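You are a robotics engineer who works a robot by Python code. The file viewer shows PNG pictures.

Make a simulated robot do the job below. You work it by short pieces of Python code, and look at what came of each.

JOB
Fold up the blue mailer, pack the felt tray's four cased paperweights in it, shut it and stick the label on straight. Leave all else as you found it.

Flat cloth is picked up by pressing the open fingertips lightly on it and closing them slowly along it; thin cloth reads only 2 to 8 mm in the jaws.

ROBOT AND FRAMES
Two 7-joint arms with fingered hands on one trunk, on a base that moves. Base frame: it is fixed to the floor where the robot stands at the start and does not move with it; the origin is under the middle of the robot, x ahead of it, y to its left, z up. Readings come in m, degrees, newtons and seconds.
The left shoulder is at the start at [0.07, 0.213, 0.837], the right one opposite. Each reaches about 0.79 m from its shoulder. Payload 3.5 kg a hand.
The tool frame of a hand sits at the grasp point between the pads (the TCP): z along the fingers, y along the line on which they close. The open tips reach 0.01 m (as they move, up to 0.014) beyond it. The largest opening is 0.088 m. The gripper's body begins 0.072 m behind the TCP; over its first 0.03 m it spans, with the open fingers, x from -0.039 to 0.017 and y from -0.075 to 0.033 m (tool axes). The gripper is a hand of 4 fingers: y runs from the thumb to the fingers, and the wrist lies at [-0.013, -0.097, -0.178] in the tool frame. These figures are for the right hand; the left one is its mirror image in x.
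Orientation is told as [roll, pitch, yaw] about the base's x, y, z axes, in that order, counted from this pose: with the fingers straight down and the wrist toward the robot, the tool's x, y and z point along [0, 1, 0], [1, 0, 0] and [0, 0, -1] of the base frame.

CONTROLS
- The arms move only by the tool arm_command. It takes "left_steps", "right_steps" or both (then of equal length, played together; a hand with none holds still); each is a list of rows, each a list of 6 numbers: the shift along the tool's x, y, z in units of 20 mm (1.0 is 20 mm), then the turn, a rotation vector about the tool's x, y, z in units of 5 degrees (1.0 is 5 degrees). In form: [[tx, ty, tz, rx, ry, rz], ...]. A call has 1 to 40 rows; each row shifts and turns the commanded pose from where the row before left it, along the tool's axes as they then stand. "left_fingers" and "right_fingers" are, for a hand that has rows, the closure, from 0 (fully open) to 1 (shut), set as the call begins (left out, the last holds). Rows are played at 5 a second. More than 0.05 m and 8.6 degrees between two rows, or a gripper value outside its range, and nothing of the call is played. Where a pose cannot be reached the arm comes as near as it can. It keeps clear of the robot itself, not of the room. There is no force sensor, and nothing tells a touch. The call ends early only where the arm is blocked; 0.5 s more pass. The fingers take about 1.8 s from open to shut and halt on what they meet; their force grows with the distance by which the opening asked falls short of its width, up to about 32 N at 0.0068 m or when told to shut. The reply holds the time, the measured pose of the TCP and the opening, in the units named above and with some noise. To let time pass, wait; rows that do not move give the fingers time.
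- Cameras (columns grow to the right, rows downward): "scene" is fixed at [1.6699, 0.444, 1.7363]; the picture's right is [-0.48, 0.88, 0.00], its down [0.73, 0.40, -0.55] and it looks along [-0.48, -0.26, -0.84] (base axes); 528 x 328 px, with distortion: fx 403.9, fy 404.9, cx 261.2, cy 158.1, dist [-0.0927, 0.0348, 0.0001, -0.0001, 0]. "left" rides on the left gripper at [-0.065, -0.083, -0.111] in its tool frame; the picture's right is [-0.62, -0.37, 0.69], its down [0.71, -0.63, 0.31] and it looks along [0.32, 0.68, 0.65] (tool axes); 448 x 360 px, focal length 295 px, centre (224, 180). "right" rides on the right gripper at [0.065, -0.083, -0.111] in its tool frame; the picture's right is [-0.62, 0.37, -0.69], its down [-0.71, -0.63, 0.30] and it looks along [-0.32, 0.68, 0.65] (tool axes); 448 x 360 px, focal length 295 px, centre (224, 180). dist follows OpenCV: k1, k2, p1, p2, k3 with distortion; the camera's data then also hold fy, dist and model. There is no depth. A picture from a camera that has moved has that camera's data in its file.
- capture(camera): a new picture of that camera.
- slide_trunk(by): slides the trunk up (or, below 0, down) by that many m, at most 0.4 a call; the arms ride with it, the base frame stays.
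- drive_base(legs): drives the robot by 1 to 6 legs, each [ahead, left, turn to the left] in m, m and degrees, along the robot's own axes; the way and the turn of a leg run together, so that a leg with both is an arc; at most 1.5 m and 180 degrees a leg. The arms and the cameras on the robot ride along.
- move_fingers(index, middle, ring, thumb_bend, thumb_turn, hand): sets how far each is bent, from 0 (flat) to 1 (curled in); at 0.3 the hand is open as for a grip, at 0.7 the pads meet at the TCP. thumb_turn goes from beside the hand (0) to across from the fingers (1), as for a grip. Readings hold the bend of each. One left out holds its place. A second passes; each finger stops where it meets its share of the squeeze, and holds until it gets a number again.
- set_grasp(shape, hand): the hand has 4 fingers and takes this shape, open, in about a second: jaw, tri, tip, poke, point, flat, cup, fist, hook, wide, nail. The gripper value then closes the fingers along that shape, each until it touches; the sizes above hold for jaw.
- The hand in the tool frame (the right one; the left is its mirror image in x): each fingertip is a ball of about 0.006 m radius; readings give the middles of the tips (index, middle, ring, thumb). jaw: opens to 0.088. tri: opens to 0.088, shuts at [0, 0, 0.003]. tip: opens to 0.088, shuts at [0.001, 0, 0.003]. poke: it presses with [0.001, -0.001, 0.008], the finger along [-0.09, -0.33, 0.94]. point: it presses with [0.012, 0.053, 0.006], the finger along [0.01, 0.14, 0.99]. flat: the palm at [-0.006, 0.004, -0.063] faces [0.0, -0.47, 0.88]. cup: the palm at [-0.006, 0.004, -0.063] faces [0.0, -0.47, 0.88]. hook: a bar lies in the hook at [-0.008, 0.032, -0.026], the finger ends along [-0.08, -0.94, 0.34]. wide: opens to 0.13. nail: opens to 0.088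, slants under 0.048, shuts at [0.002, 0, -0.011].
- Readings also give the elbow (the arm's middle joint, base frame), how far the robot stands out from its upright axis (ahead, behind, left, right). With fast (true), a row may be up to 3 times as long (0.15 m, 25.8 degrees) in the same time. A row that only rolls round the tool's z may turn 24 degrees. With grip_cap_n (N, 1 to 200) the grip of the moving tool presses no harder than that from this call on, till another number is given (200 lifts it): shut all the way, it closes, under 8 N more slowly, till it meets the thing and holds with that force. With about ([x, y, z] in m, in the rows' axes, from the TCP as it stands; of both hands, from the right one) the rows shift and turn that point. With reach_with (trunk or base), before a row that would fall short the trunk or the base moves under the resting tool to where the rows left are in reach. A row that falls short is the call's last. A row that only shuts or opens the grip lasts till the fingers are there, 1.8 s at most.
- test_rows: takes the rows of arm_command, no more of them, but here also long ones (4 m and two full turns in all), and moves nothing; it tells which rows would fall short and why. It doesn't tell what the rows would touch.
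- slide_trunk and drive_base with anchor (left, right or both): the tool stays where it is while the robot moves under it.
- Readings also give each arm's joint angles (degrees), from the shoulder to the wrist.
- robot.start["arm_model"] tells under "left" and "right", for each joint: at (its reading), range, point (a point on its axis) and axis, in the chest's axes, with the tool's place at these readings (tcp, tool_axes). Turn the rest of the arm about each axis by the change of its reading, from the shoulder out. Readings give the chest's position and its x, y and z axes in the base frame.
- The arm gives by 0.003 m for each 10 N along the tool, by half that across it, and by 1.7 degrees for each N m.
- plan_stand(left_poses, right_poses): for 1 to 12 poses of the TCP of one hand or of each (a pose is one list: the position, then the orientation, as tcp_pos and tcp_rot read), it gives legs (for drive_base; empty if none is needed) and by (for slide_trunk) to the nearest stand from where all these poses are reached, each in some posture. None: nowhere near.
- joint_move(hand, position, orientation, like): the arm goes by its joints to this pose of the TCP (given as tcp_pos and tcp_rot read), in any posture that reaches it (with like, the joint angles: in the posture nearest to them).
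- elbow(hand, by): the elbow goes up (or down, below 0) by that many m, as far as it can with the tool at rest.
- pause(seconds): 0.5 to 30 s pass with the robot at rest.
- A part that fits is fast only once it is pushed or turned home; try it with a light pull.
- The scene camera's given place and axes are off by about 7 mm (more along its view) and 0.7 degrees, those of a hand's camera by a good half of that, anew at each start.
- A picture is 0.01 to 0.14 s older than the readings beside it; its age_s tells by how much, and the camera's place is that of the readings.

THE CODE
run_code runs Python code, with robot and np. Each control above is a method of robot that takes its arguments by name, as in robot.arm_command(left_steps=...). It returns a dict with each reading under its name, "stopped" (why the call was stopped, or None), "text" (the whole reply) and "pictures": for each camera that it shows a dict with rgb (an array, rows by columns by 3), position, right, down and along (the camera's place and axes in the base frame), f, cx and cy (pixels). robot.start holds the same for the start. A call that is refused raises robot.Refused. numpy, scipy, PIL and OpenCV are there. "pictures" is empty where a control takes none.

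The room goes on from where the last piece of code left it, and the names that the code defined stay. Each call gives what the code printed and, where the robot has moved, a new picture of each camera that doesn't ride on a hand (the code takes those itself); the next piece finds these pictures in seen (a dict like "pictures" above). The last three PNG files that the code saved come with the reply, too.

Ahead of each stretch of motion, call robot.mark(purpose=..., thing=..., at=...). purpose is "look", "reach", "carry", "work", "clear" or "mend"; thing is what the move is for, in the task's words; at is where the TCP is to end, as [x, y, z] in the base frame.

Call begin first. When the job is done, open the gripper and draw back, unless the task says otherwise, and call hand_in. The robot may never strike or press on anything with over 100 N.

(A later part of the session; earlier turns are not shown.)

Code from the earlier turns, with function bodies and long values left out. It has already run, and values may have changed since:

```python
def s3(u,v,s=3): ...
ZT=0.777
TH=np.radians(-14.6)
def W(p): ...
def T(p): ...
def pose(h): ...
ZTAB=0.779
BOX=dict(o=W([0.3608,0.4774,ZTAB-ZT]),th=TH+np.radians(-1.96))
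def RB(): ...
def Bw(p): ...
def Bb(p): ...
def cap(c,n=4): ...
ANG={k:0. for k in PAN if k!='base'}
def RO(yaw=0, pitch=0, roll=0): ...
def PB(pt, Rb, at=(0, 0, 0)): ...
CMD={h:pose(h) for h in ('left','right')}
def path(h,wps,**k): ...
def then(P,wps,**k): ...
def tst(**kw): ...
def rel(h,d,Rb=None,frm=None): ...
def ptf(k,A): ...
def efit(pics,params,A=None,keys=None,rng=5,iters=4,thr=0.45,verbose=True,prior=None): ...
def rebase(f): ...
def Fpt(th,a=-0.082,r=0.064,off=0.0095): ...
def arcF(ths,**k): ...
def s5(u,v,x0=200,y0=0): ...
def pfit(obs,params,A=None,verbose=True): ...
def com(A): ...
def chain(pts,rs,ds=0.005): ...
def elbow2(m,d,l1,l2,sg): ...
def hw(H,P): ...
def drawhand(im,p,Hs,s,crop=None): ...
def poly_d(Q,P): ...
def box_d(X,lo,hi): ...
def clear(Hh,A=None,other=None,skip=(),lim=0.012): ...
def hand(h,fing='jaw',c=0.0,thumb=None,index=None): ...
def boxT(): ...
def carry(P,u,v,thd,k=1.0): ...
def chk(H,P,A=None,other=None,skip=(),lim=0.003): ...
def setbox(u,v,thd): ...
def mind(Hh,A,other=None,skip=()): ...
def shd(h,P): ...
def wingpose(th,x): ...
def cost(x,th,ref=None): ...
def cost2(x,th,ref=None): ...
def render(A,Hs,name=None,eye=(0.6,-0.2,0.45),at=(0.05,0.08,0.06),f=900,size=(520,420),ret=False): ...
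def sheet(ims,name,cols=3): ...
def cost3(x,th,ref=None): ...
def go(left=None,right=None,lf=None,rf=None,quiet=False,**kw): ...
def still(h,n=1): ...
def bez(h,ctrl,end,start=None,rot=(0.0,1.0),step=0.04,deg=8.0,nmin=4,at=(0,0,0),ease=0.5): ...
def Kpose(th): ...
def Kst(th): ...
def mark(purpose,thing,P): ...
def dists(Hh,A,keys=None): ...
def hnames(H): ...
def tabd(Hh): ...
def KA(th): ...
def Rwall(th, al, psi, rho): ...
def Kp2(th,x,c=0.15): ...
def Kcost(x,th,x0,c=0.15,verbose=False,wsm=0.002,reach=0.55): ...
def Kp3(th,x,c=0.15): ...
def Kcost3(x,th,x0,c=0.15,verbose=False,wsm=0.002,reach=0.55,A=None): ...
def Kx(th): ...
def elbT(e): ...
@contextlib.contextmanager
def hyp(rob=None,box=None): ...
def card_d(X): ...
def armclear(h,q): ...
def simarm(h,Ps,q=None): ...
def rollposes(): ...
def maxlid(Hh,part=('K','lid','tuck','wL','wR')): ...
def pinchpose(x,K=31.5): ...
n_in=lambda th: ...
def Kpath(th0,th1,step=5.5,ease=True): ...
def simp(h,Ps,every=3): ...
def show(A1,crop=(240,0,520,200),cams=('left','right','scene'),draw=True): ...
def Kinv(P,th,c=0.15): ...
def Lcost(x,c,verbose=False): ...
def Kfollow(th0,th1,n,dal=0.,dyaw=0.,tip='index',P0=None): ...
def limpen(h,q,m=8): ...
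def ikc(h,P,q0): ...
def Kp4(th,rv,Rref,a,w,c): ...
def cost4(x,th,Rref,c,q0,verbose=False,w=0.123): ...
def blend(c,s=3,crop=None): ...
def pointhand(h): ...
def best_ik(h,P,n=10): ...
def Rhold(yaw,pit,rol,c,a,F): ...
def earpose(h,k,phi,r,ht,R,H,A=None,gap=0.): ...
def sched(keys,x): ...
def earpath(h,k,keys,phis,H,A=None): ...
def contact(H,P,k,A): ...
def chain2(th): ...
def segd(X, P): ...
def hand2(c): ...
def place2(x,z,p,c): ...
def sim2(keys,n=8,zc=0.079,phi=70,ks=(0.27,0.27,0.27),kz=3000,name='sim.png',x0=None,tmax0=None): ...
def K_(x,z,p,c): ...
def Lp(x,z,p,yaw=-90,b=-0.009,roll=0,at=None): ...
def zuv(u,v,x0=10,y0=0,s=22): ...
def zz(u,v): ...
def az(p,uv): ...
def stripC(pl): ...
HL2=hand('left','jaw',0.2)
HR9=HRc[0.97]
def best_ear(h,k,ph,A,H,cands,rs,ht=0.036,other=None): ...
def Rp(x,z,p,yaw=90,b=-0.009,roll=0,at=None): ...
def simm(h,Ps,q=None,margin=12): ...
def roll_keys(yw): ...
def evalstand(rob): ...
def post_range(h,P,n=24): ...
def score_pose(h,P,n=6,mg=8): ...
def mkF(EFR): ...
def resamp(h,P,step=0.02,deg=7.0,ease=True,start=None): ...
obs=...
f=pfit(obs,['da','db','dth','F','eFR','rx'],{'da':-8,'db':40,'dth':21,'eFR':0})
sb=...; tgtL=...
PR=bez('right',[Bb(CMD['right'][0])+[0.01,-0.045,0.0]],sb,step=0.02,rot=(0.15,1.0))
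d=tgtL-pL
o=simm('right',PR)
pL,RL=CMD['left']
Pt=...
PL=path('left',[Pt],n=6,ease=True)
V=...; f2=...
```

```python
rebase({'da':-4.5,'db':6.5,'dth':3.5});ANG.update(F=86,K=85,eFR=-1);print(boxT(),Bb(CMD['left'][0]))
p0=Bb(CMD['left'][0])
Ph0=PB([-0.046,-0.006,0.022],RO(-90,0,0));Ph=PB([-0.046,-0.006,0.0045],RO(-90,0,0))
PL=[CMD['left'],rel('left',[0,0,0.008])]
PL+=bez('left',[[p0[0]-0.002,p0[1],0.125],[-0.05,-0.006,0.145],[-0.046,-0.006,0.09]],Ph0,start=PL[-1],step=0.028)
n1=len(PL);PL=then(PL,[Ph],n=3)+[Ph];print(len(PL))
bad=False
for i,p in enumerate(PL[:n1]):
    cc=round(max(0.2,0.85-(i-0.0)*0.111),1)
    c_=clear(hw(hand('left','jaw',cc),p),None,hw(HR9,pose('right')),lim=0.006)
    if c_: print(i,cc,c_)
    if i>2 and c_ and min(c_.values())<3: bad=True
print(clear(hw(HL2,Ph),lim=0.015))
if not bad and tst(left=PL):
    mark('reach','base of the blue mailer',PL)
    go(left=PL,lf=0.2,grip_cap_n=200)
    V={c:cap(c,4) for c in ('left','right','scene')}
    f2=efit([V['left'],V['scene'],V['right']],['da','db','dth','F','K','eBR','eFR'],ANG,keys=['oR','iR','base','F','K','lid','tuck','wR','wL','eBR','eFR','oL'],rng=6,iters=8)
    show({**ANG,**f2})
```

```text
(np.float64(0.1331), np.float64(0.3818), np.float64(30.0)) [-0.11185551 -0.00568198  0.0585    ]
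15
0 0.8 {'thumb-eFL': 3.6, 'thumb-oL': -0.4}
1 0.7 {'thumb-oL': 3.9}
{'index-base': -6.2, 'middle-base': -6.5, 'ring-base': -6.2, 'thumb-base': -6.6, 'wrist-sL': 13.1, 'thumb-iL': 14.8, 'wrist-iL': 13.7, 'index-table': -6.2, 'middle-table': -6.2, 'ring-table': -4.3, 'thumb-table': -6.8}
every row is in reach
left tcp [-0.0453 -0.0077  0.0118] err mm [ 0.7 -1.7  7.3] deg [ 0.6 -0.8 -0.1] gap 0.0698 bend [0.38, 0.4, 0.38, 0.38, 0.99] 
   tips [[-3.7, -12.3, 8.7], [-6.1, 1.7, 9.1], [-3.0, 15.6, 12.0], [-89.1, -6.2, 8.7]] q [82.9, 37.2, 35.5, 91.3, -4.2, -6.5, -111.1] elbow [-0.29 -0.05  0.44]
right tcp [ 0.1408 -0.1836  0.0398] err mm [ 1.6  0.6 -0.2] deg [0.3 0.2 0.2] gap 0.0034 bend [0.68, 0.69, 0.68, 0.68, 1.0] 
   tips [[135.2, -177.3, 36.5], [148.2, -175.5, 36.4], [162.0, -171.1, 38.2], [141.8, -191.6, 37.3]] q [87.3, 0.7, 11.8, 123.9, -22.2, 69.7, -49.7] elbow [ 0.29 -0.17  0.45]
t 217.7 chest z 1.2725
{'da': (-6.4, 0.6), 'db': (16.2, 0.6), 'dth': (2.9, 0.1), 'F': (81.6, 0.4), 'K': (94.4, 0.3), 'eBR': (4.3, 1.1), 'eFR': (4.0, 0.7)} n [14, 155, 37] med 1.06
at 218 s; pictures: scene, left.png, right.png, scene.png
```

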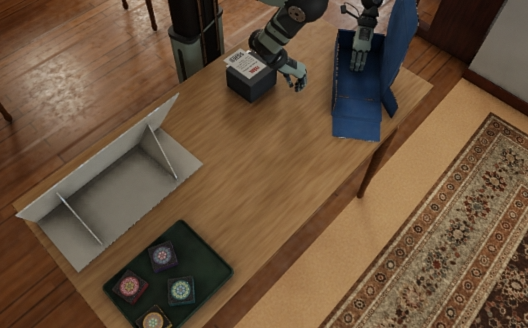

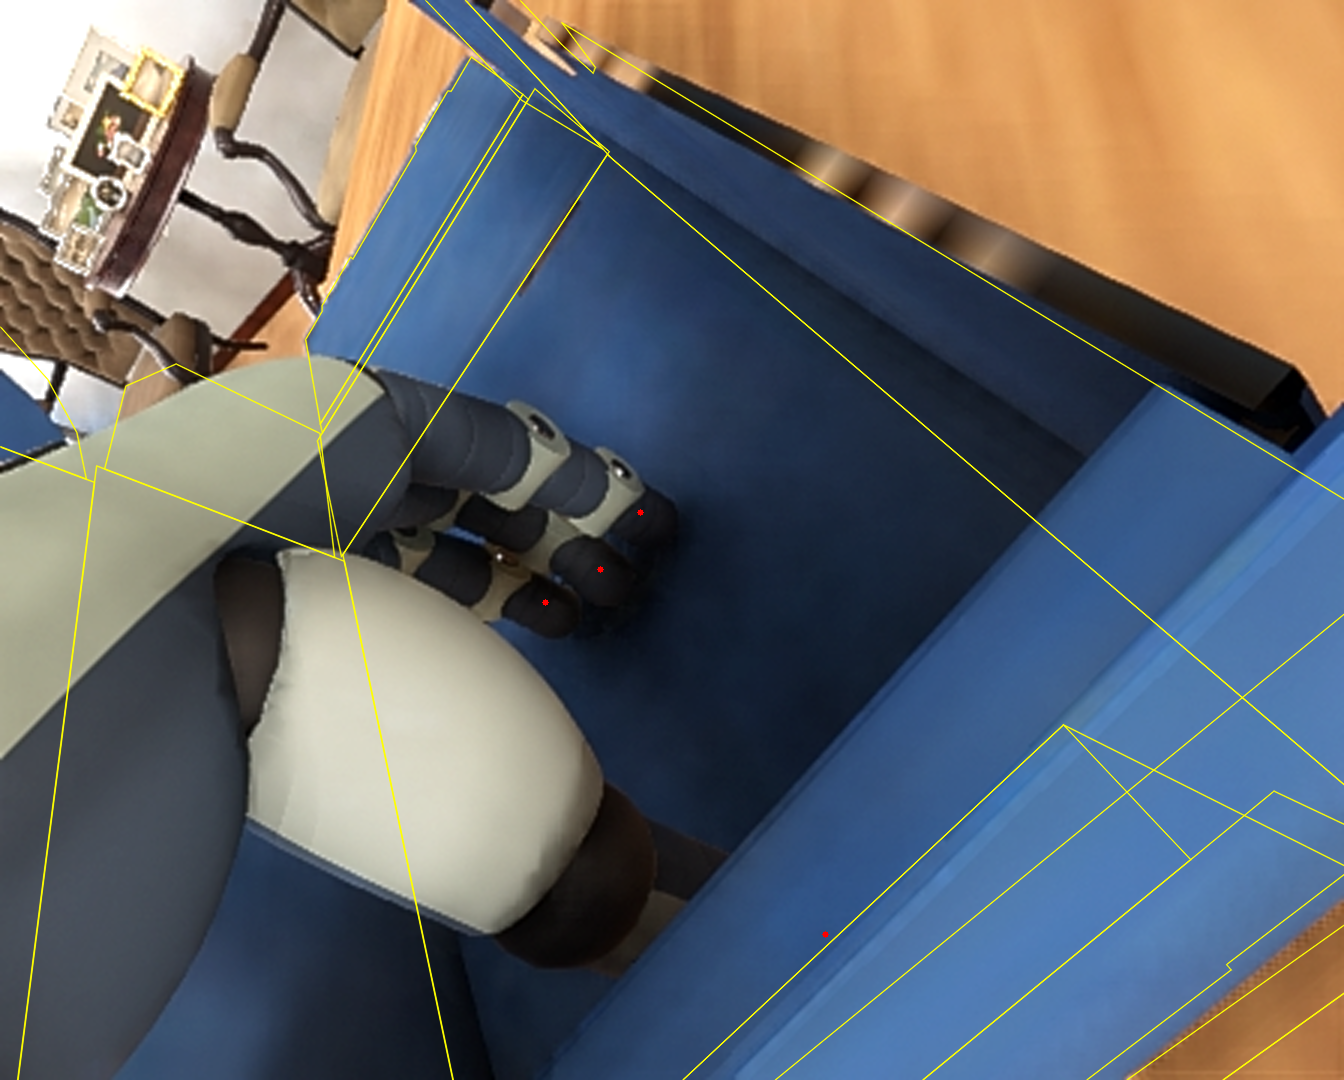

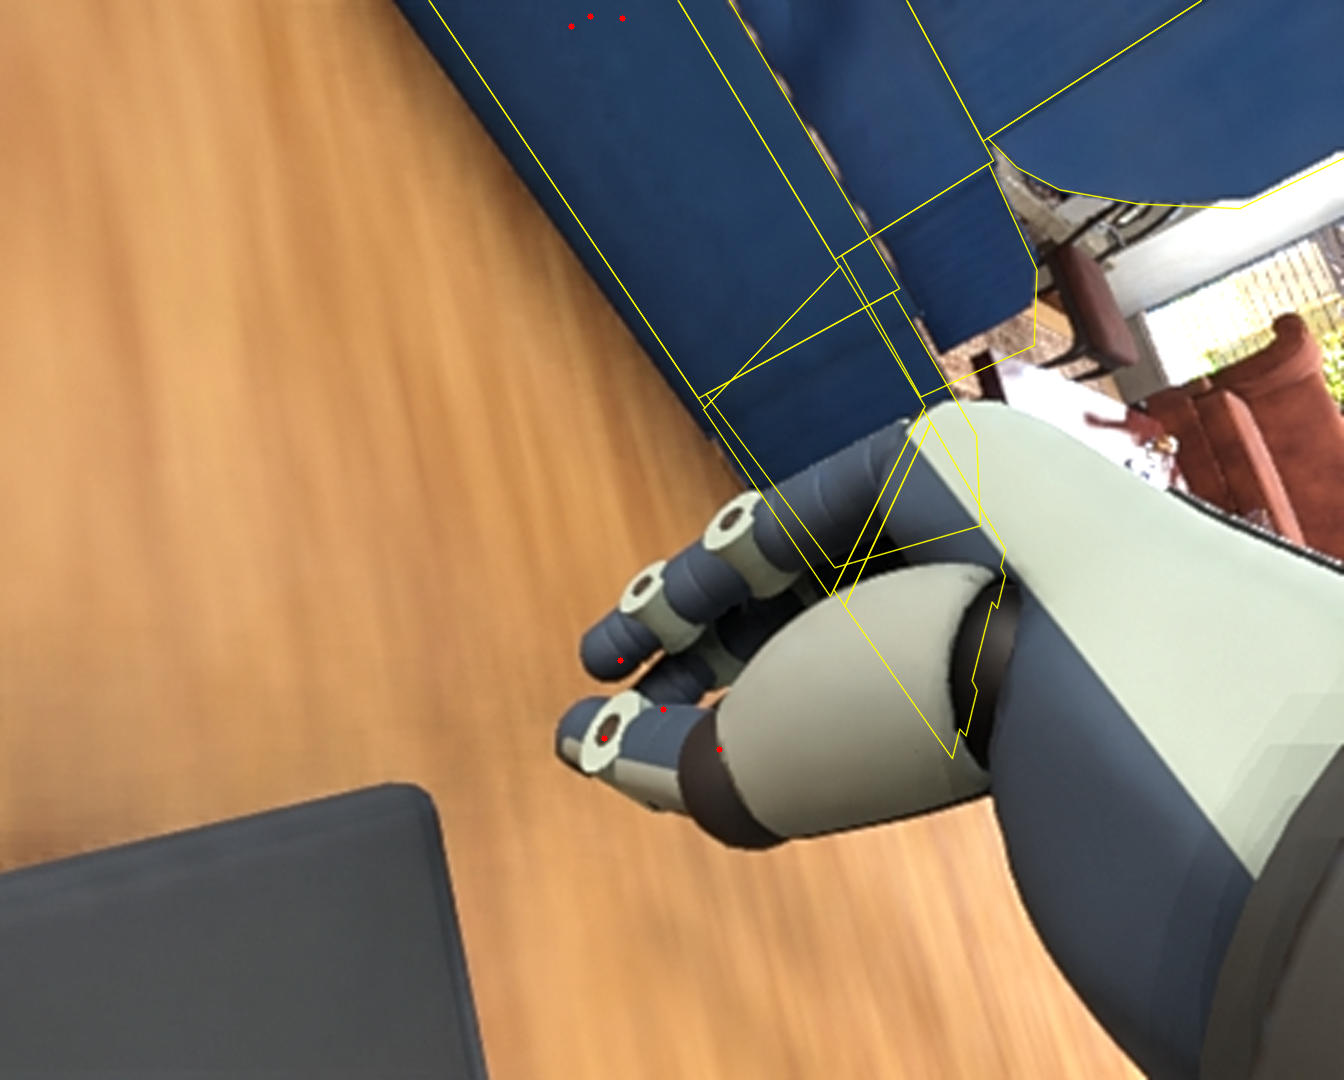

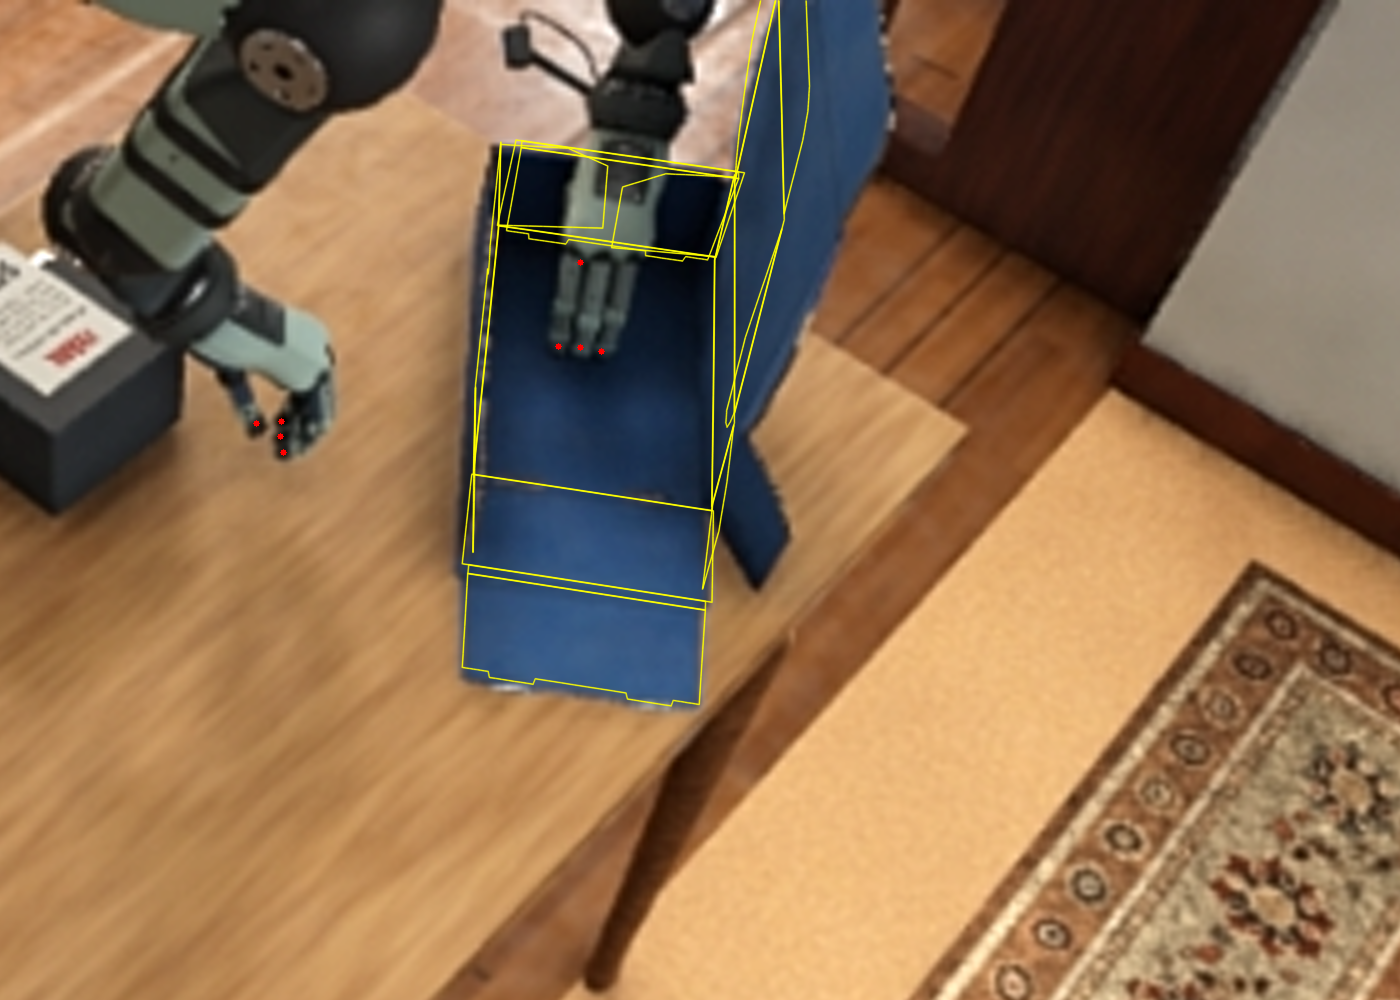

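```python
obs=[(V['scene'],'iR',(0.2727,0.0705),s5(701,708,240)),(V['scene'],'iR',(0.2727,-0.0705),s5(461,680,240)),(V['scene'],'F',(-0.1152,-0.151),s5(495,146,240)),(V['scene'],'eBR',(0.187,0.0795),s5(759,589,240)),(V['scene'],'eBR',(0.187,0.133),s5(791,538,240)),(V['left'],'F',(-0.1152,-0.151),s3(1290,385)),(V['right'],'eFR',(0.1152,-0.0795),s3(715,437)),(V['right'],'F',(0.1152,-0.151),s3(915,315)),(V['right'],'eBR',(0.187,0.0795),s3(943,352))]
f=pfit(obs,['da','db','dth','F','K','eBR'],{'da':0,'db':10,'dth':5})
f2=efit([V['left'],V['scene'],V['right']],['da','db','dth','F','K','eBR','eFR'],{**ANG,**f},keys=['oR','iR','base','F','K','lid','tuck','wR','wL','eBR','eFR'],rng=4,iters=6)
show({**ANG,**f2})
```

```text
{'da': 0.5, 'db': 13.2, 'dth': 3.4, 'F': 82.8, 'K': 95.0, 'eBR': -30.9} [-0.9, 0.8, -0.4, -0.7, 0.2, 0.4, 2.0, 0.1, -0.8, -1.2, -0.1, -0.2, 0.3, -6.8, -0.3, -0.3, -1.1, 0.3]
{'da': (-6.1, 0.6), 'db': (16.8, 0.5), 'dth': (2.6, 0.1), 'F': (81.0, 0.4), 'K': (94.7, 0.3), 'eBR': (-26.4, 0.8), 'eFR': (4.7, 1.0)} n [8, 133, 38] med 0.7
at 218 s; pictures: left.png, right.png, scene.png
```

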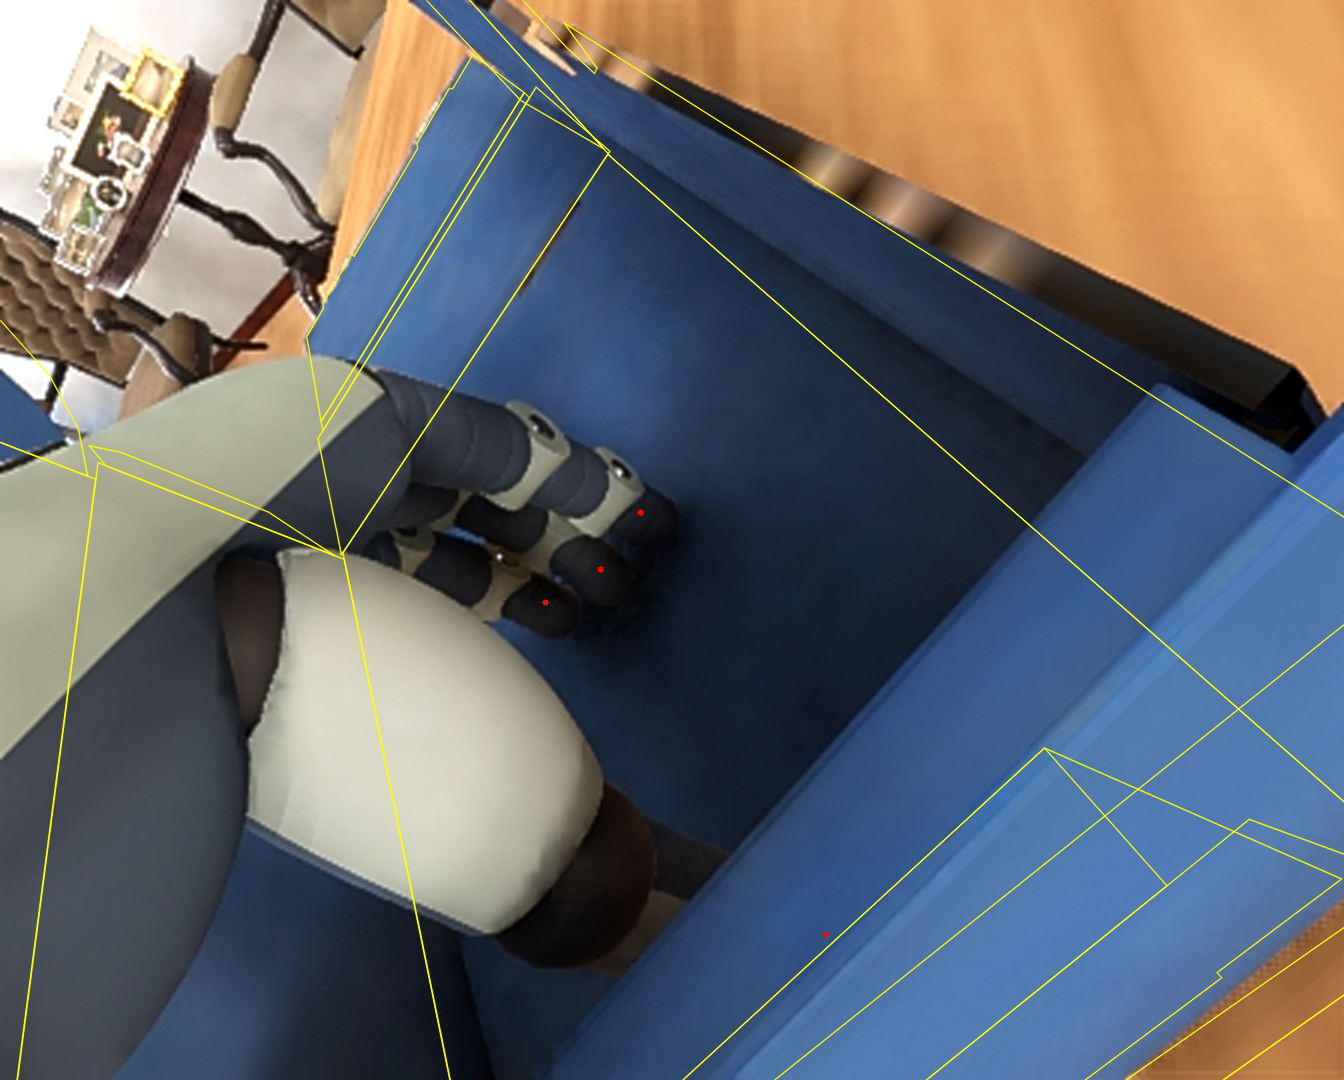

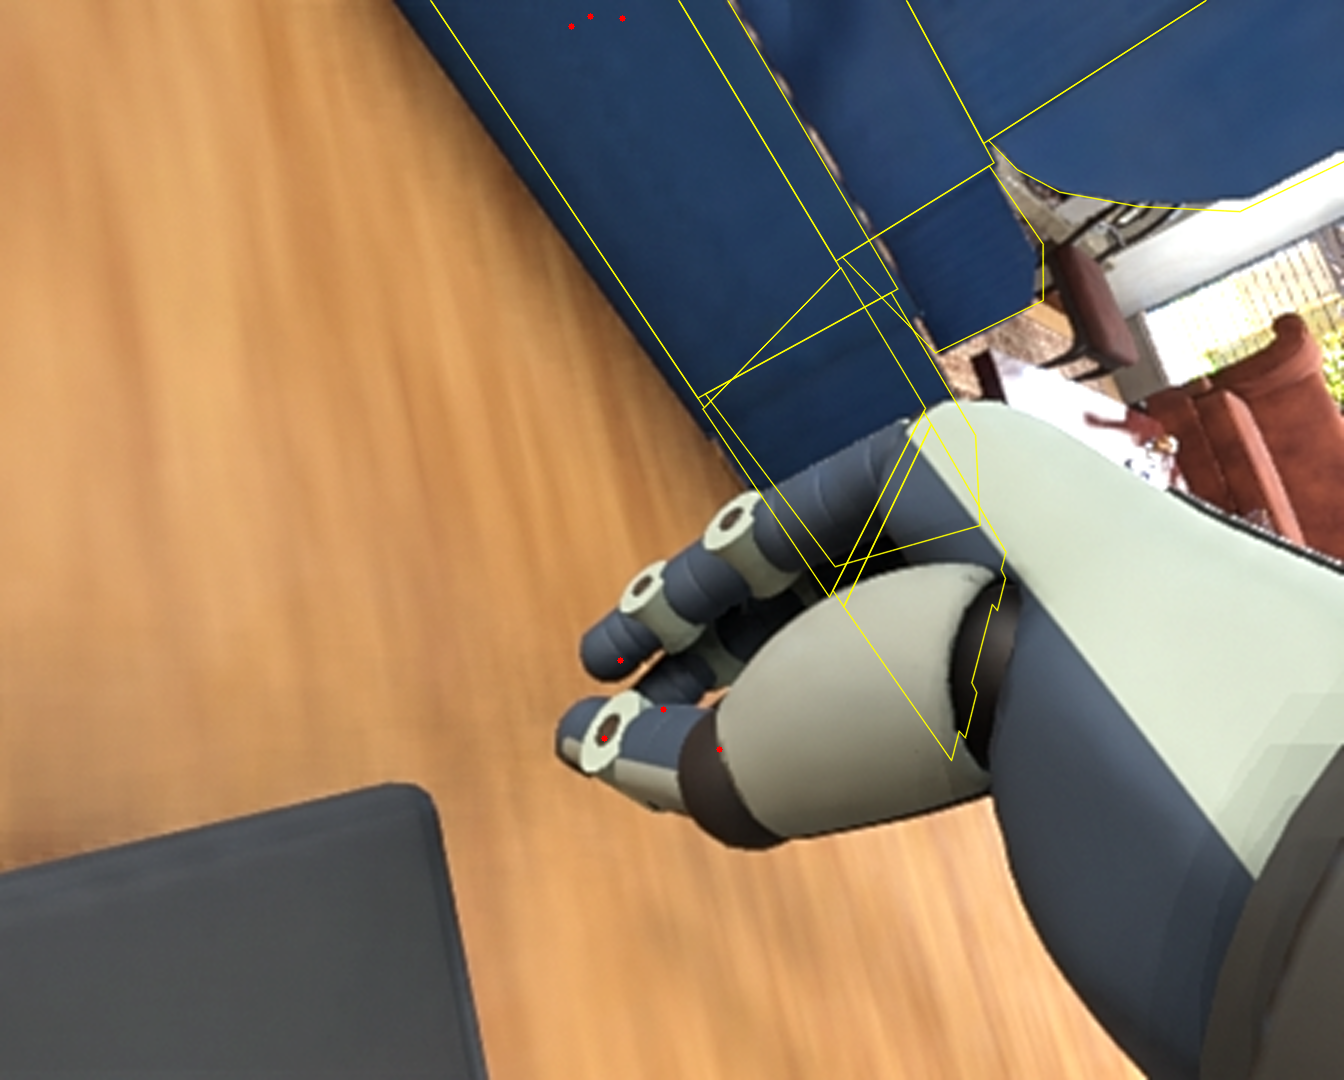

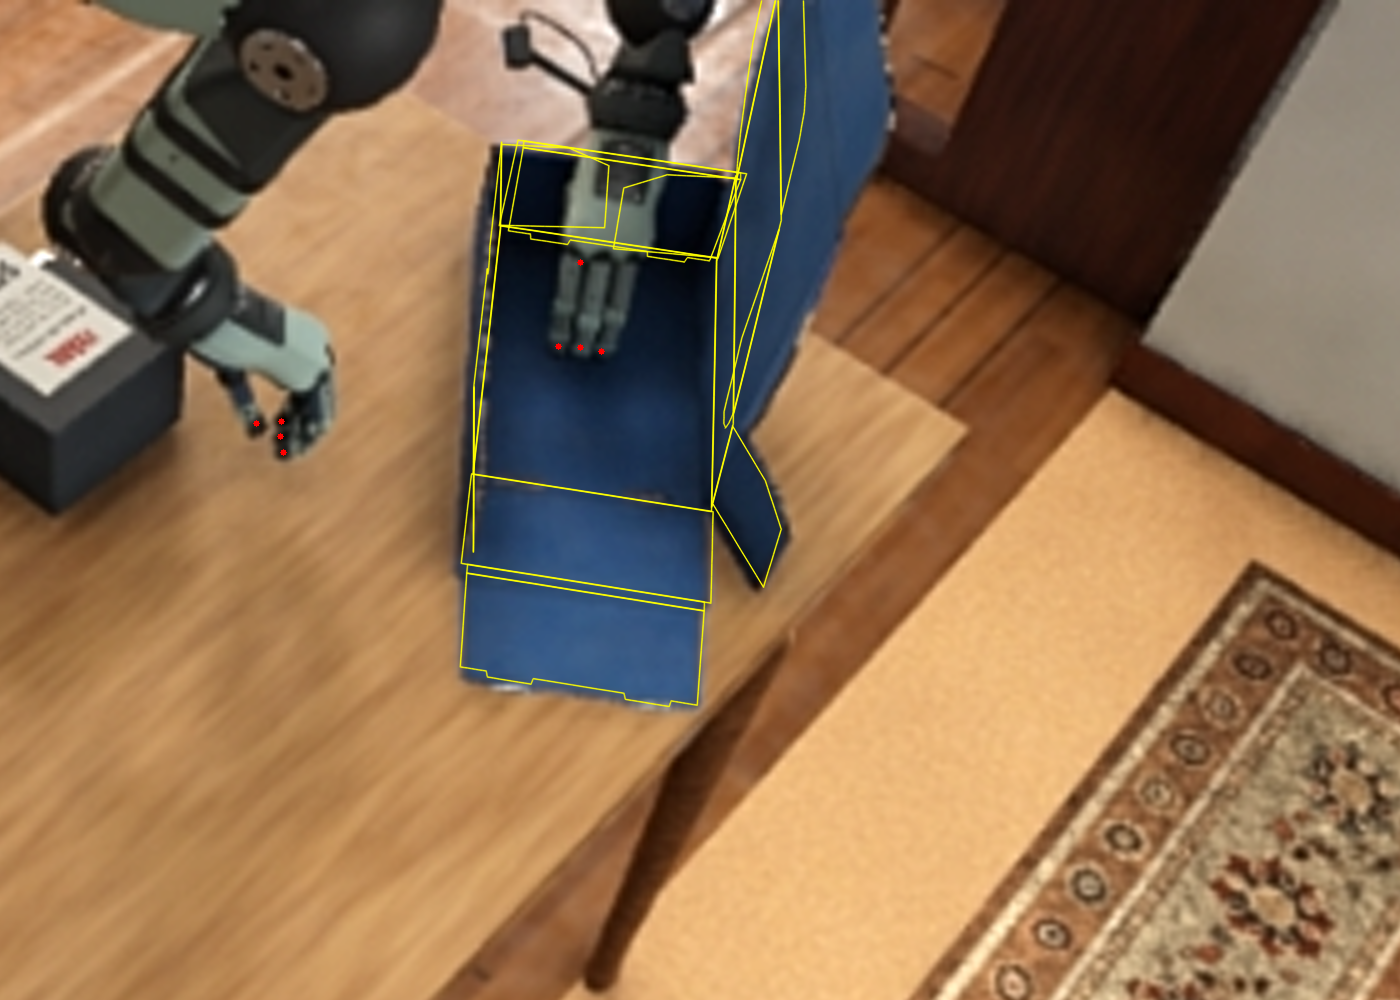

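```python
obs2=obs+[(V['left'],'iR',(0.2727,0.0705),s3(304,343)),(V['left'],'iR',(0.2727,-0.0705),s3(468,55)),(V['left'],'iL',(-0.2005,-0.073),s3(1165,390))]
obs2=[o for o in obs2 if not(o[0] is V['right'] and o[1]=='eFR')]
f=pfit(obs2,['da','db','dth','F','eBR'],{'da':0,'db':10,'dth':5,'K':85})
f3=efit([V['scene']],['K','lid'],{**ANG,**f,'K':84},keys=['lid','tuck','wR','wL'],rng=4,iters=6)
show({**ANG,**f,**f3})
```

```text
{'da': -1.5, 'db': 6.8, 'dth': 5.1, 'F': 90.2, 'eBR': -28.0} [-0.2, -0.3, 0.2, -0.7, 0.2, 0.2, 0.3, 0.2, 0.5, -0.6, -1.4, -1.9, 2.2, -3.8, -6.7, 0.9, 0.1, -1.4, -0.7, -0.1, 2.8, 2.5]
{'K': (83.9, 0.7), 'lid': (1.6, 1.2)} n [18] med 0.2
at 218 s; pictures: left.png, right.png, scene.png
```

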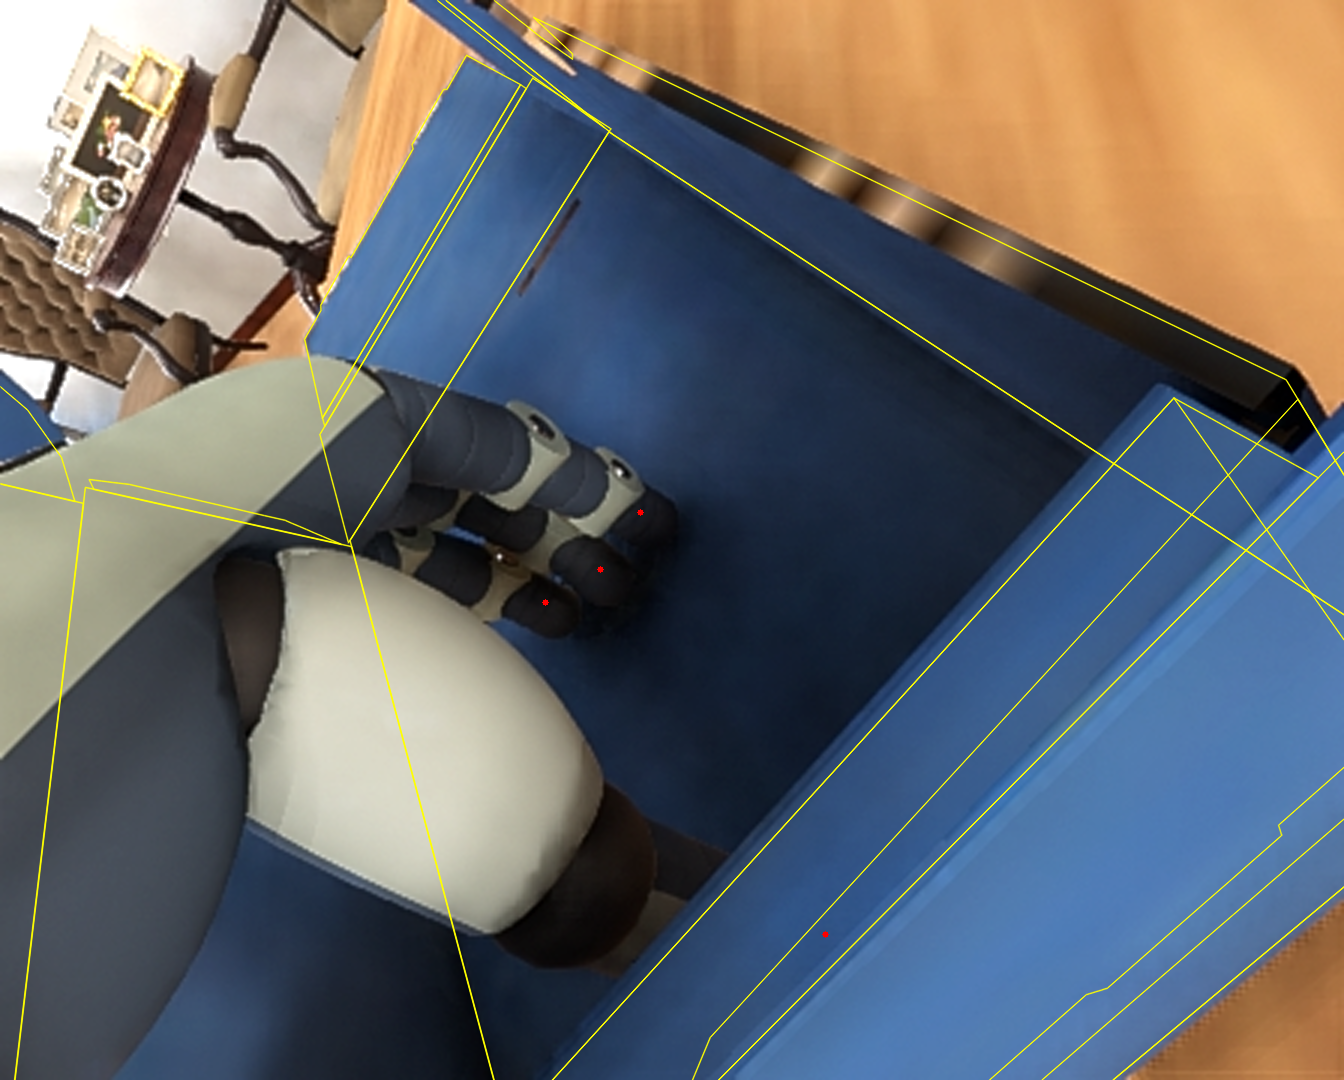

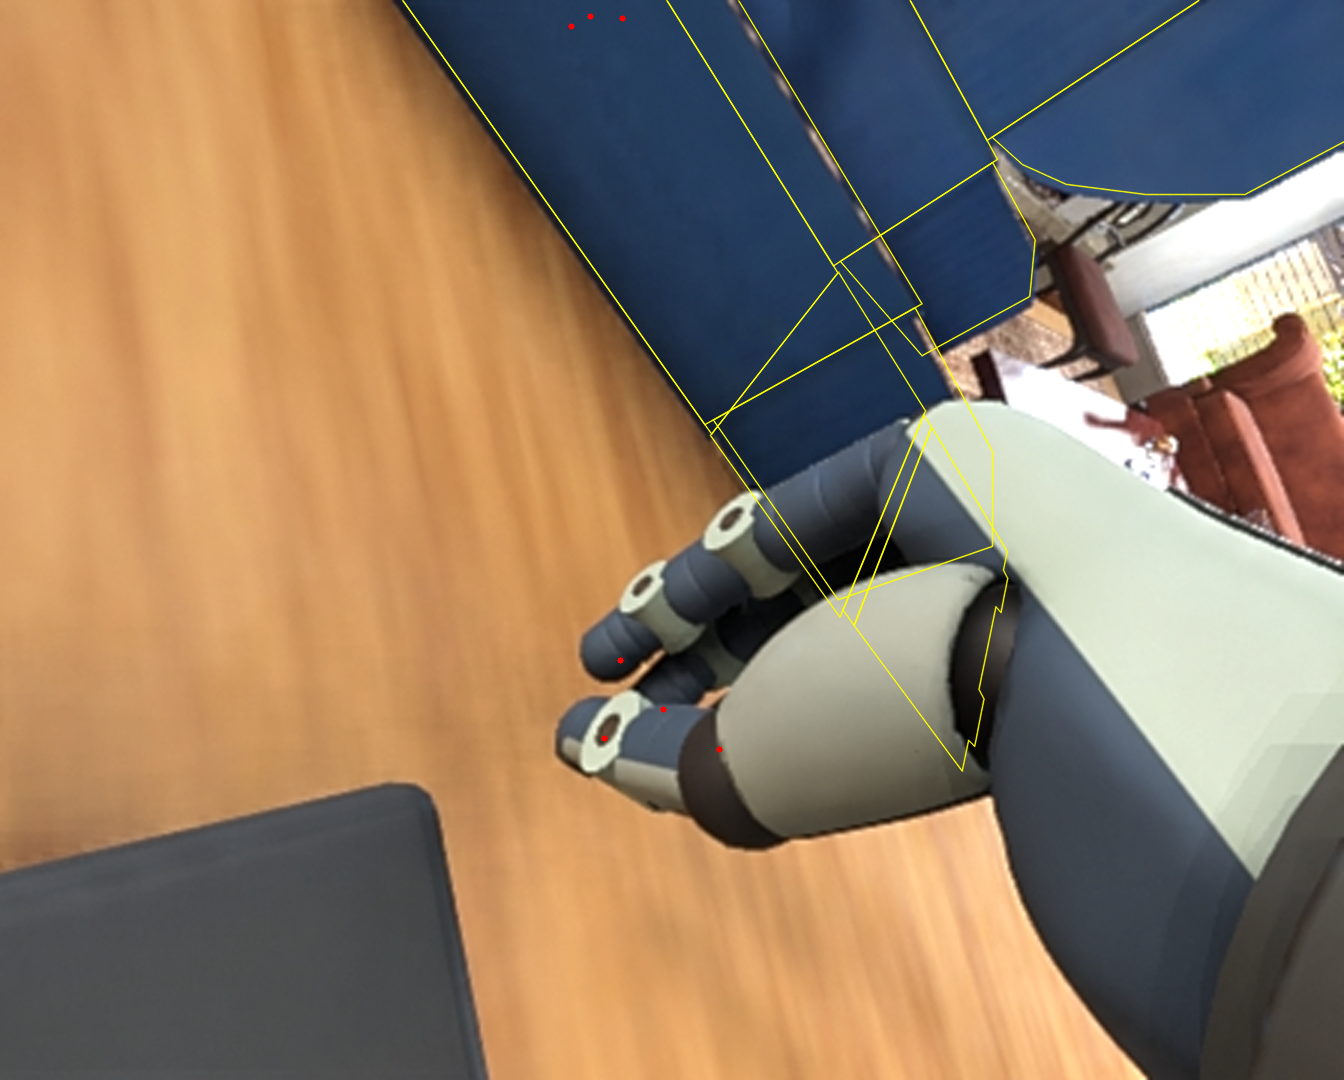

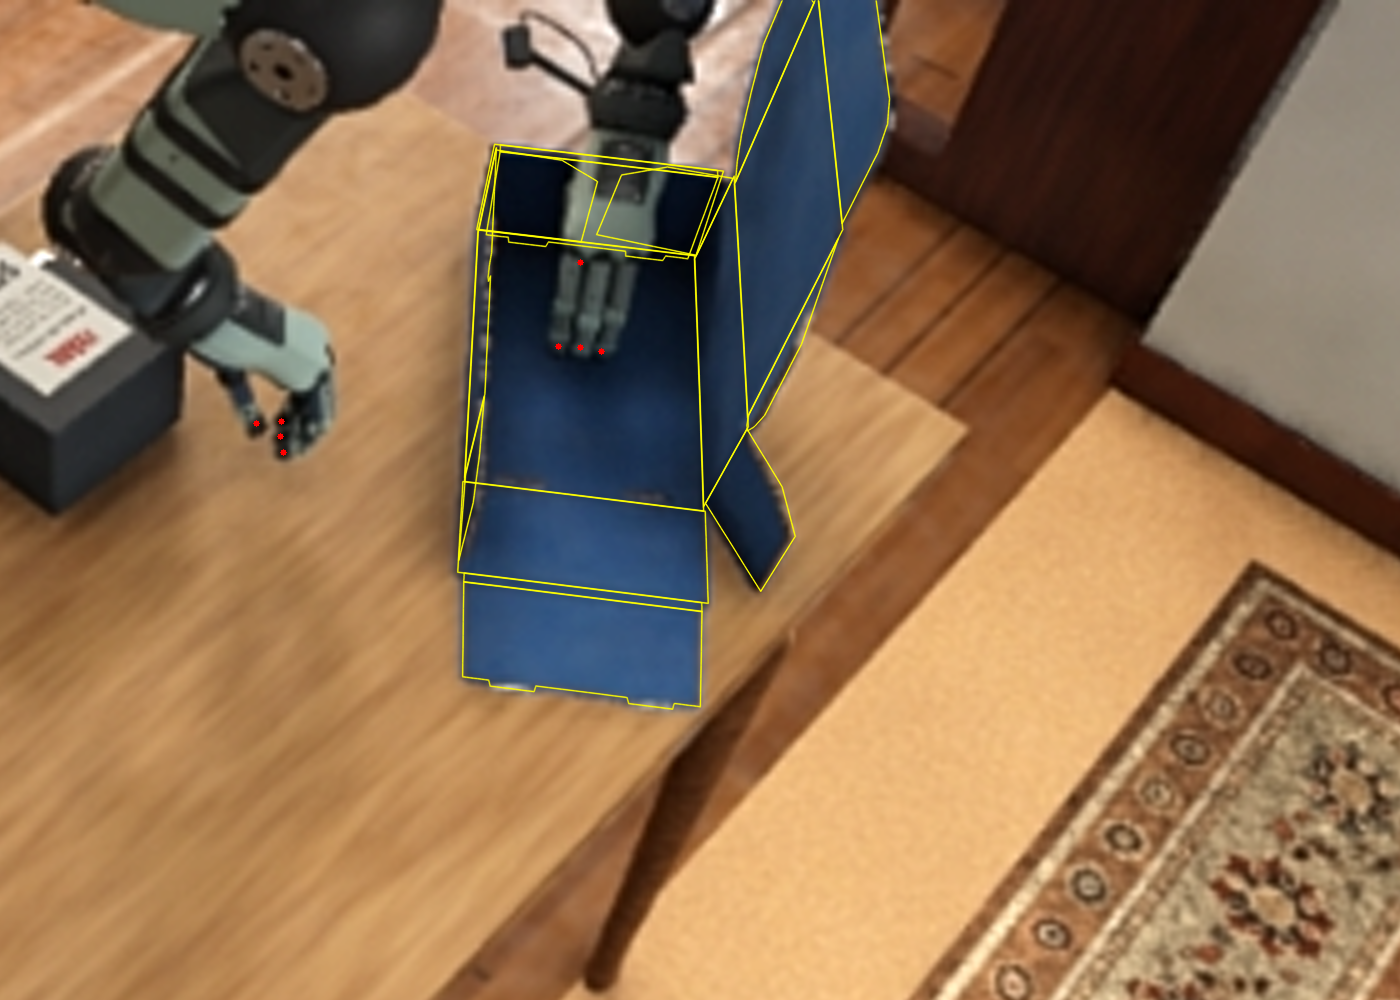

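```python
rebase({'da':-1.0,'db':6.8,'dth':5.0});ANG.update(F=90,K=84.5,lid=0.8,eFR=-2,eBR=-24);print(boxT(),Bb(CMD['right'][0]))
Lh=hw(HL2,pose('left'))
EFR=[(-7,8,2,0,0.040,0.036),(45,28,6,0,0.041,0.036),(90,52,12,0,0.041,0.036),(135,74,14,0,0.036,0.036),(168,86,15,0,0.034,0.036)]
phF=np.r_[-3,8,22,42,62,82,102,120,136,149,160,167]
SF=earpath('right','eFR',EFR,phF,HR9)
pre=rel('right',[0,-0.012,0],frm=SF[0])
SF2=resamp('right',[pre]+SF,step=0.018,deg=6.8);print(len(SF2))
for ph,p in zip(phF,SF): print(ph,Bb(p[0]).round(3),tuple(map(str,contact(HR9,p,'eFR',{'eFR':ph}))),clear(hw(HR9,p),{'eFR':ph},Lh,skip=('eFR',),lim=0.02))
o=simm('right',SF2);print('card',round(min(x[2] for x in o),3));okF=tst(right=SF2)
```

```text
(np.float64(0.1288), np.float64(0.3872), np.float64(35.0)) [ 0.12296256 -0.20249553  0.04      ]
20
-3 [ 0.153 -0.116  0.037] ('ring', '0.058', '0.064') {}
8 [ 0.16  -0.105  0.037] ('ring', '0.061', '0.065') {}
22 [ 0.165 -0.091  0.037] ('index', '0.037', '0.062') {}
42 [ 0.167 -0.073  0.037] ('index', '0.042', '0.063') {}
62 [ 0.162 -0.054  0.037] ('index', '0.045', '0.064') {}
82 [ 0.15  -0.039  0.037] ('index', '0.048', '0.065') {}
102 [ 0.133 -0.032  0.037] ('index', '0.049', '0.065') {}
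120 [ 0.118 -0.031  0.037] ('index', '0.049', '0.065') {}
136 [ 0.105 -0.034  0.037] ('index', '0.049', '0.066') {}
149 [ 0.096 -0.04   0.037] ('index', '0.049', '0.066') {}
160 [ 0.089 -0.046  0.037] ('index', '0.05', '0.066') {'index-F': 15.7, 'thumb-F': 16.3, 'thenar-F': 16.1}
167 [ 0.086 -0.051  0.037] ('index', '0.05', '0.066') {'index-F': 10.6, 'thumb-F': 12.7, 'thenar-F': 12.3}
card 0.234
every row is in reach
at 218 s; pictures: scene
```

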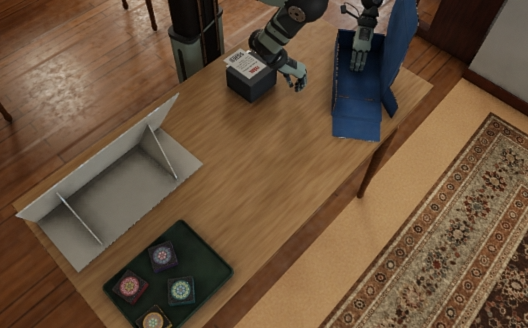

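```python
S1=resamp('right',[pre]+SF[:5],step=0.018,deg=6.8,ease=False)
mark('work','front right ear of the blue mailer',S1)
go(right=S1,left=path('left',[rel('left',[0,0,-0.001])],n=1))
V={c:cap(c,4) for c in ('left','right','scene')};show({**ANG,'eFR':62},cams=('left','scene'))
```

```text
left tcp [-0.0459 -0.0096  0.013 ] err mm [ 0.1 -0.8  9.5] deg [ 0.6 -0.8  0. ] gap 0.0713 bend [0.39, 0.38, 0.38, 0.38, 0.98] 
   tips [[-5.9, -17.7, 9.2], [-4.8, -4.2, 9.9], [-1.8, 10.0, 13.2], [-88.7, -6.3, 10.7]] q [83.0, 37.4, 35.4, 91.4, -4.2, -6.6, -111.2] elbow [-0.3  -0.03  0.44]
right tcp [ 0.1642 -0.0513  0.0382] err mm [2.4 3.1 1. ] deg [ 0.2 -0.1  0.3] gap 0.0035 bend [0.68, 0.68, 0.68, 0.68, 1.0] 
   tips [[156.1, -47.9, 35.7], [165.9, -39.5, 36.0], [177.3, -30.3, 37.6], [168.5, -57.6, 34.8]] q [92.0, 2.6, 3.3, 90.8, -37.8, 19.5, -68.0] elbow [ 0.29 -0.2   0.48]
t 220.9 chest z 1.2723
at 221 s; pictures: scene, left.png, scene.png
```

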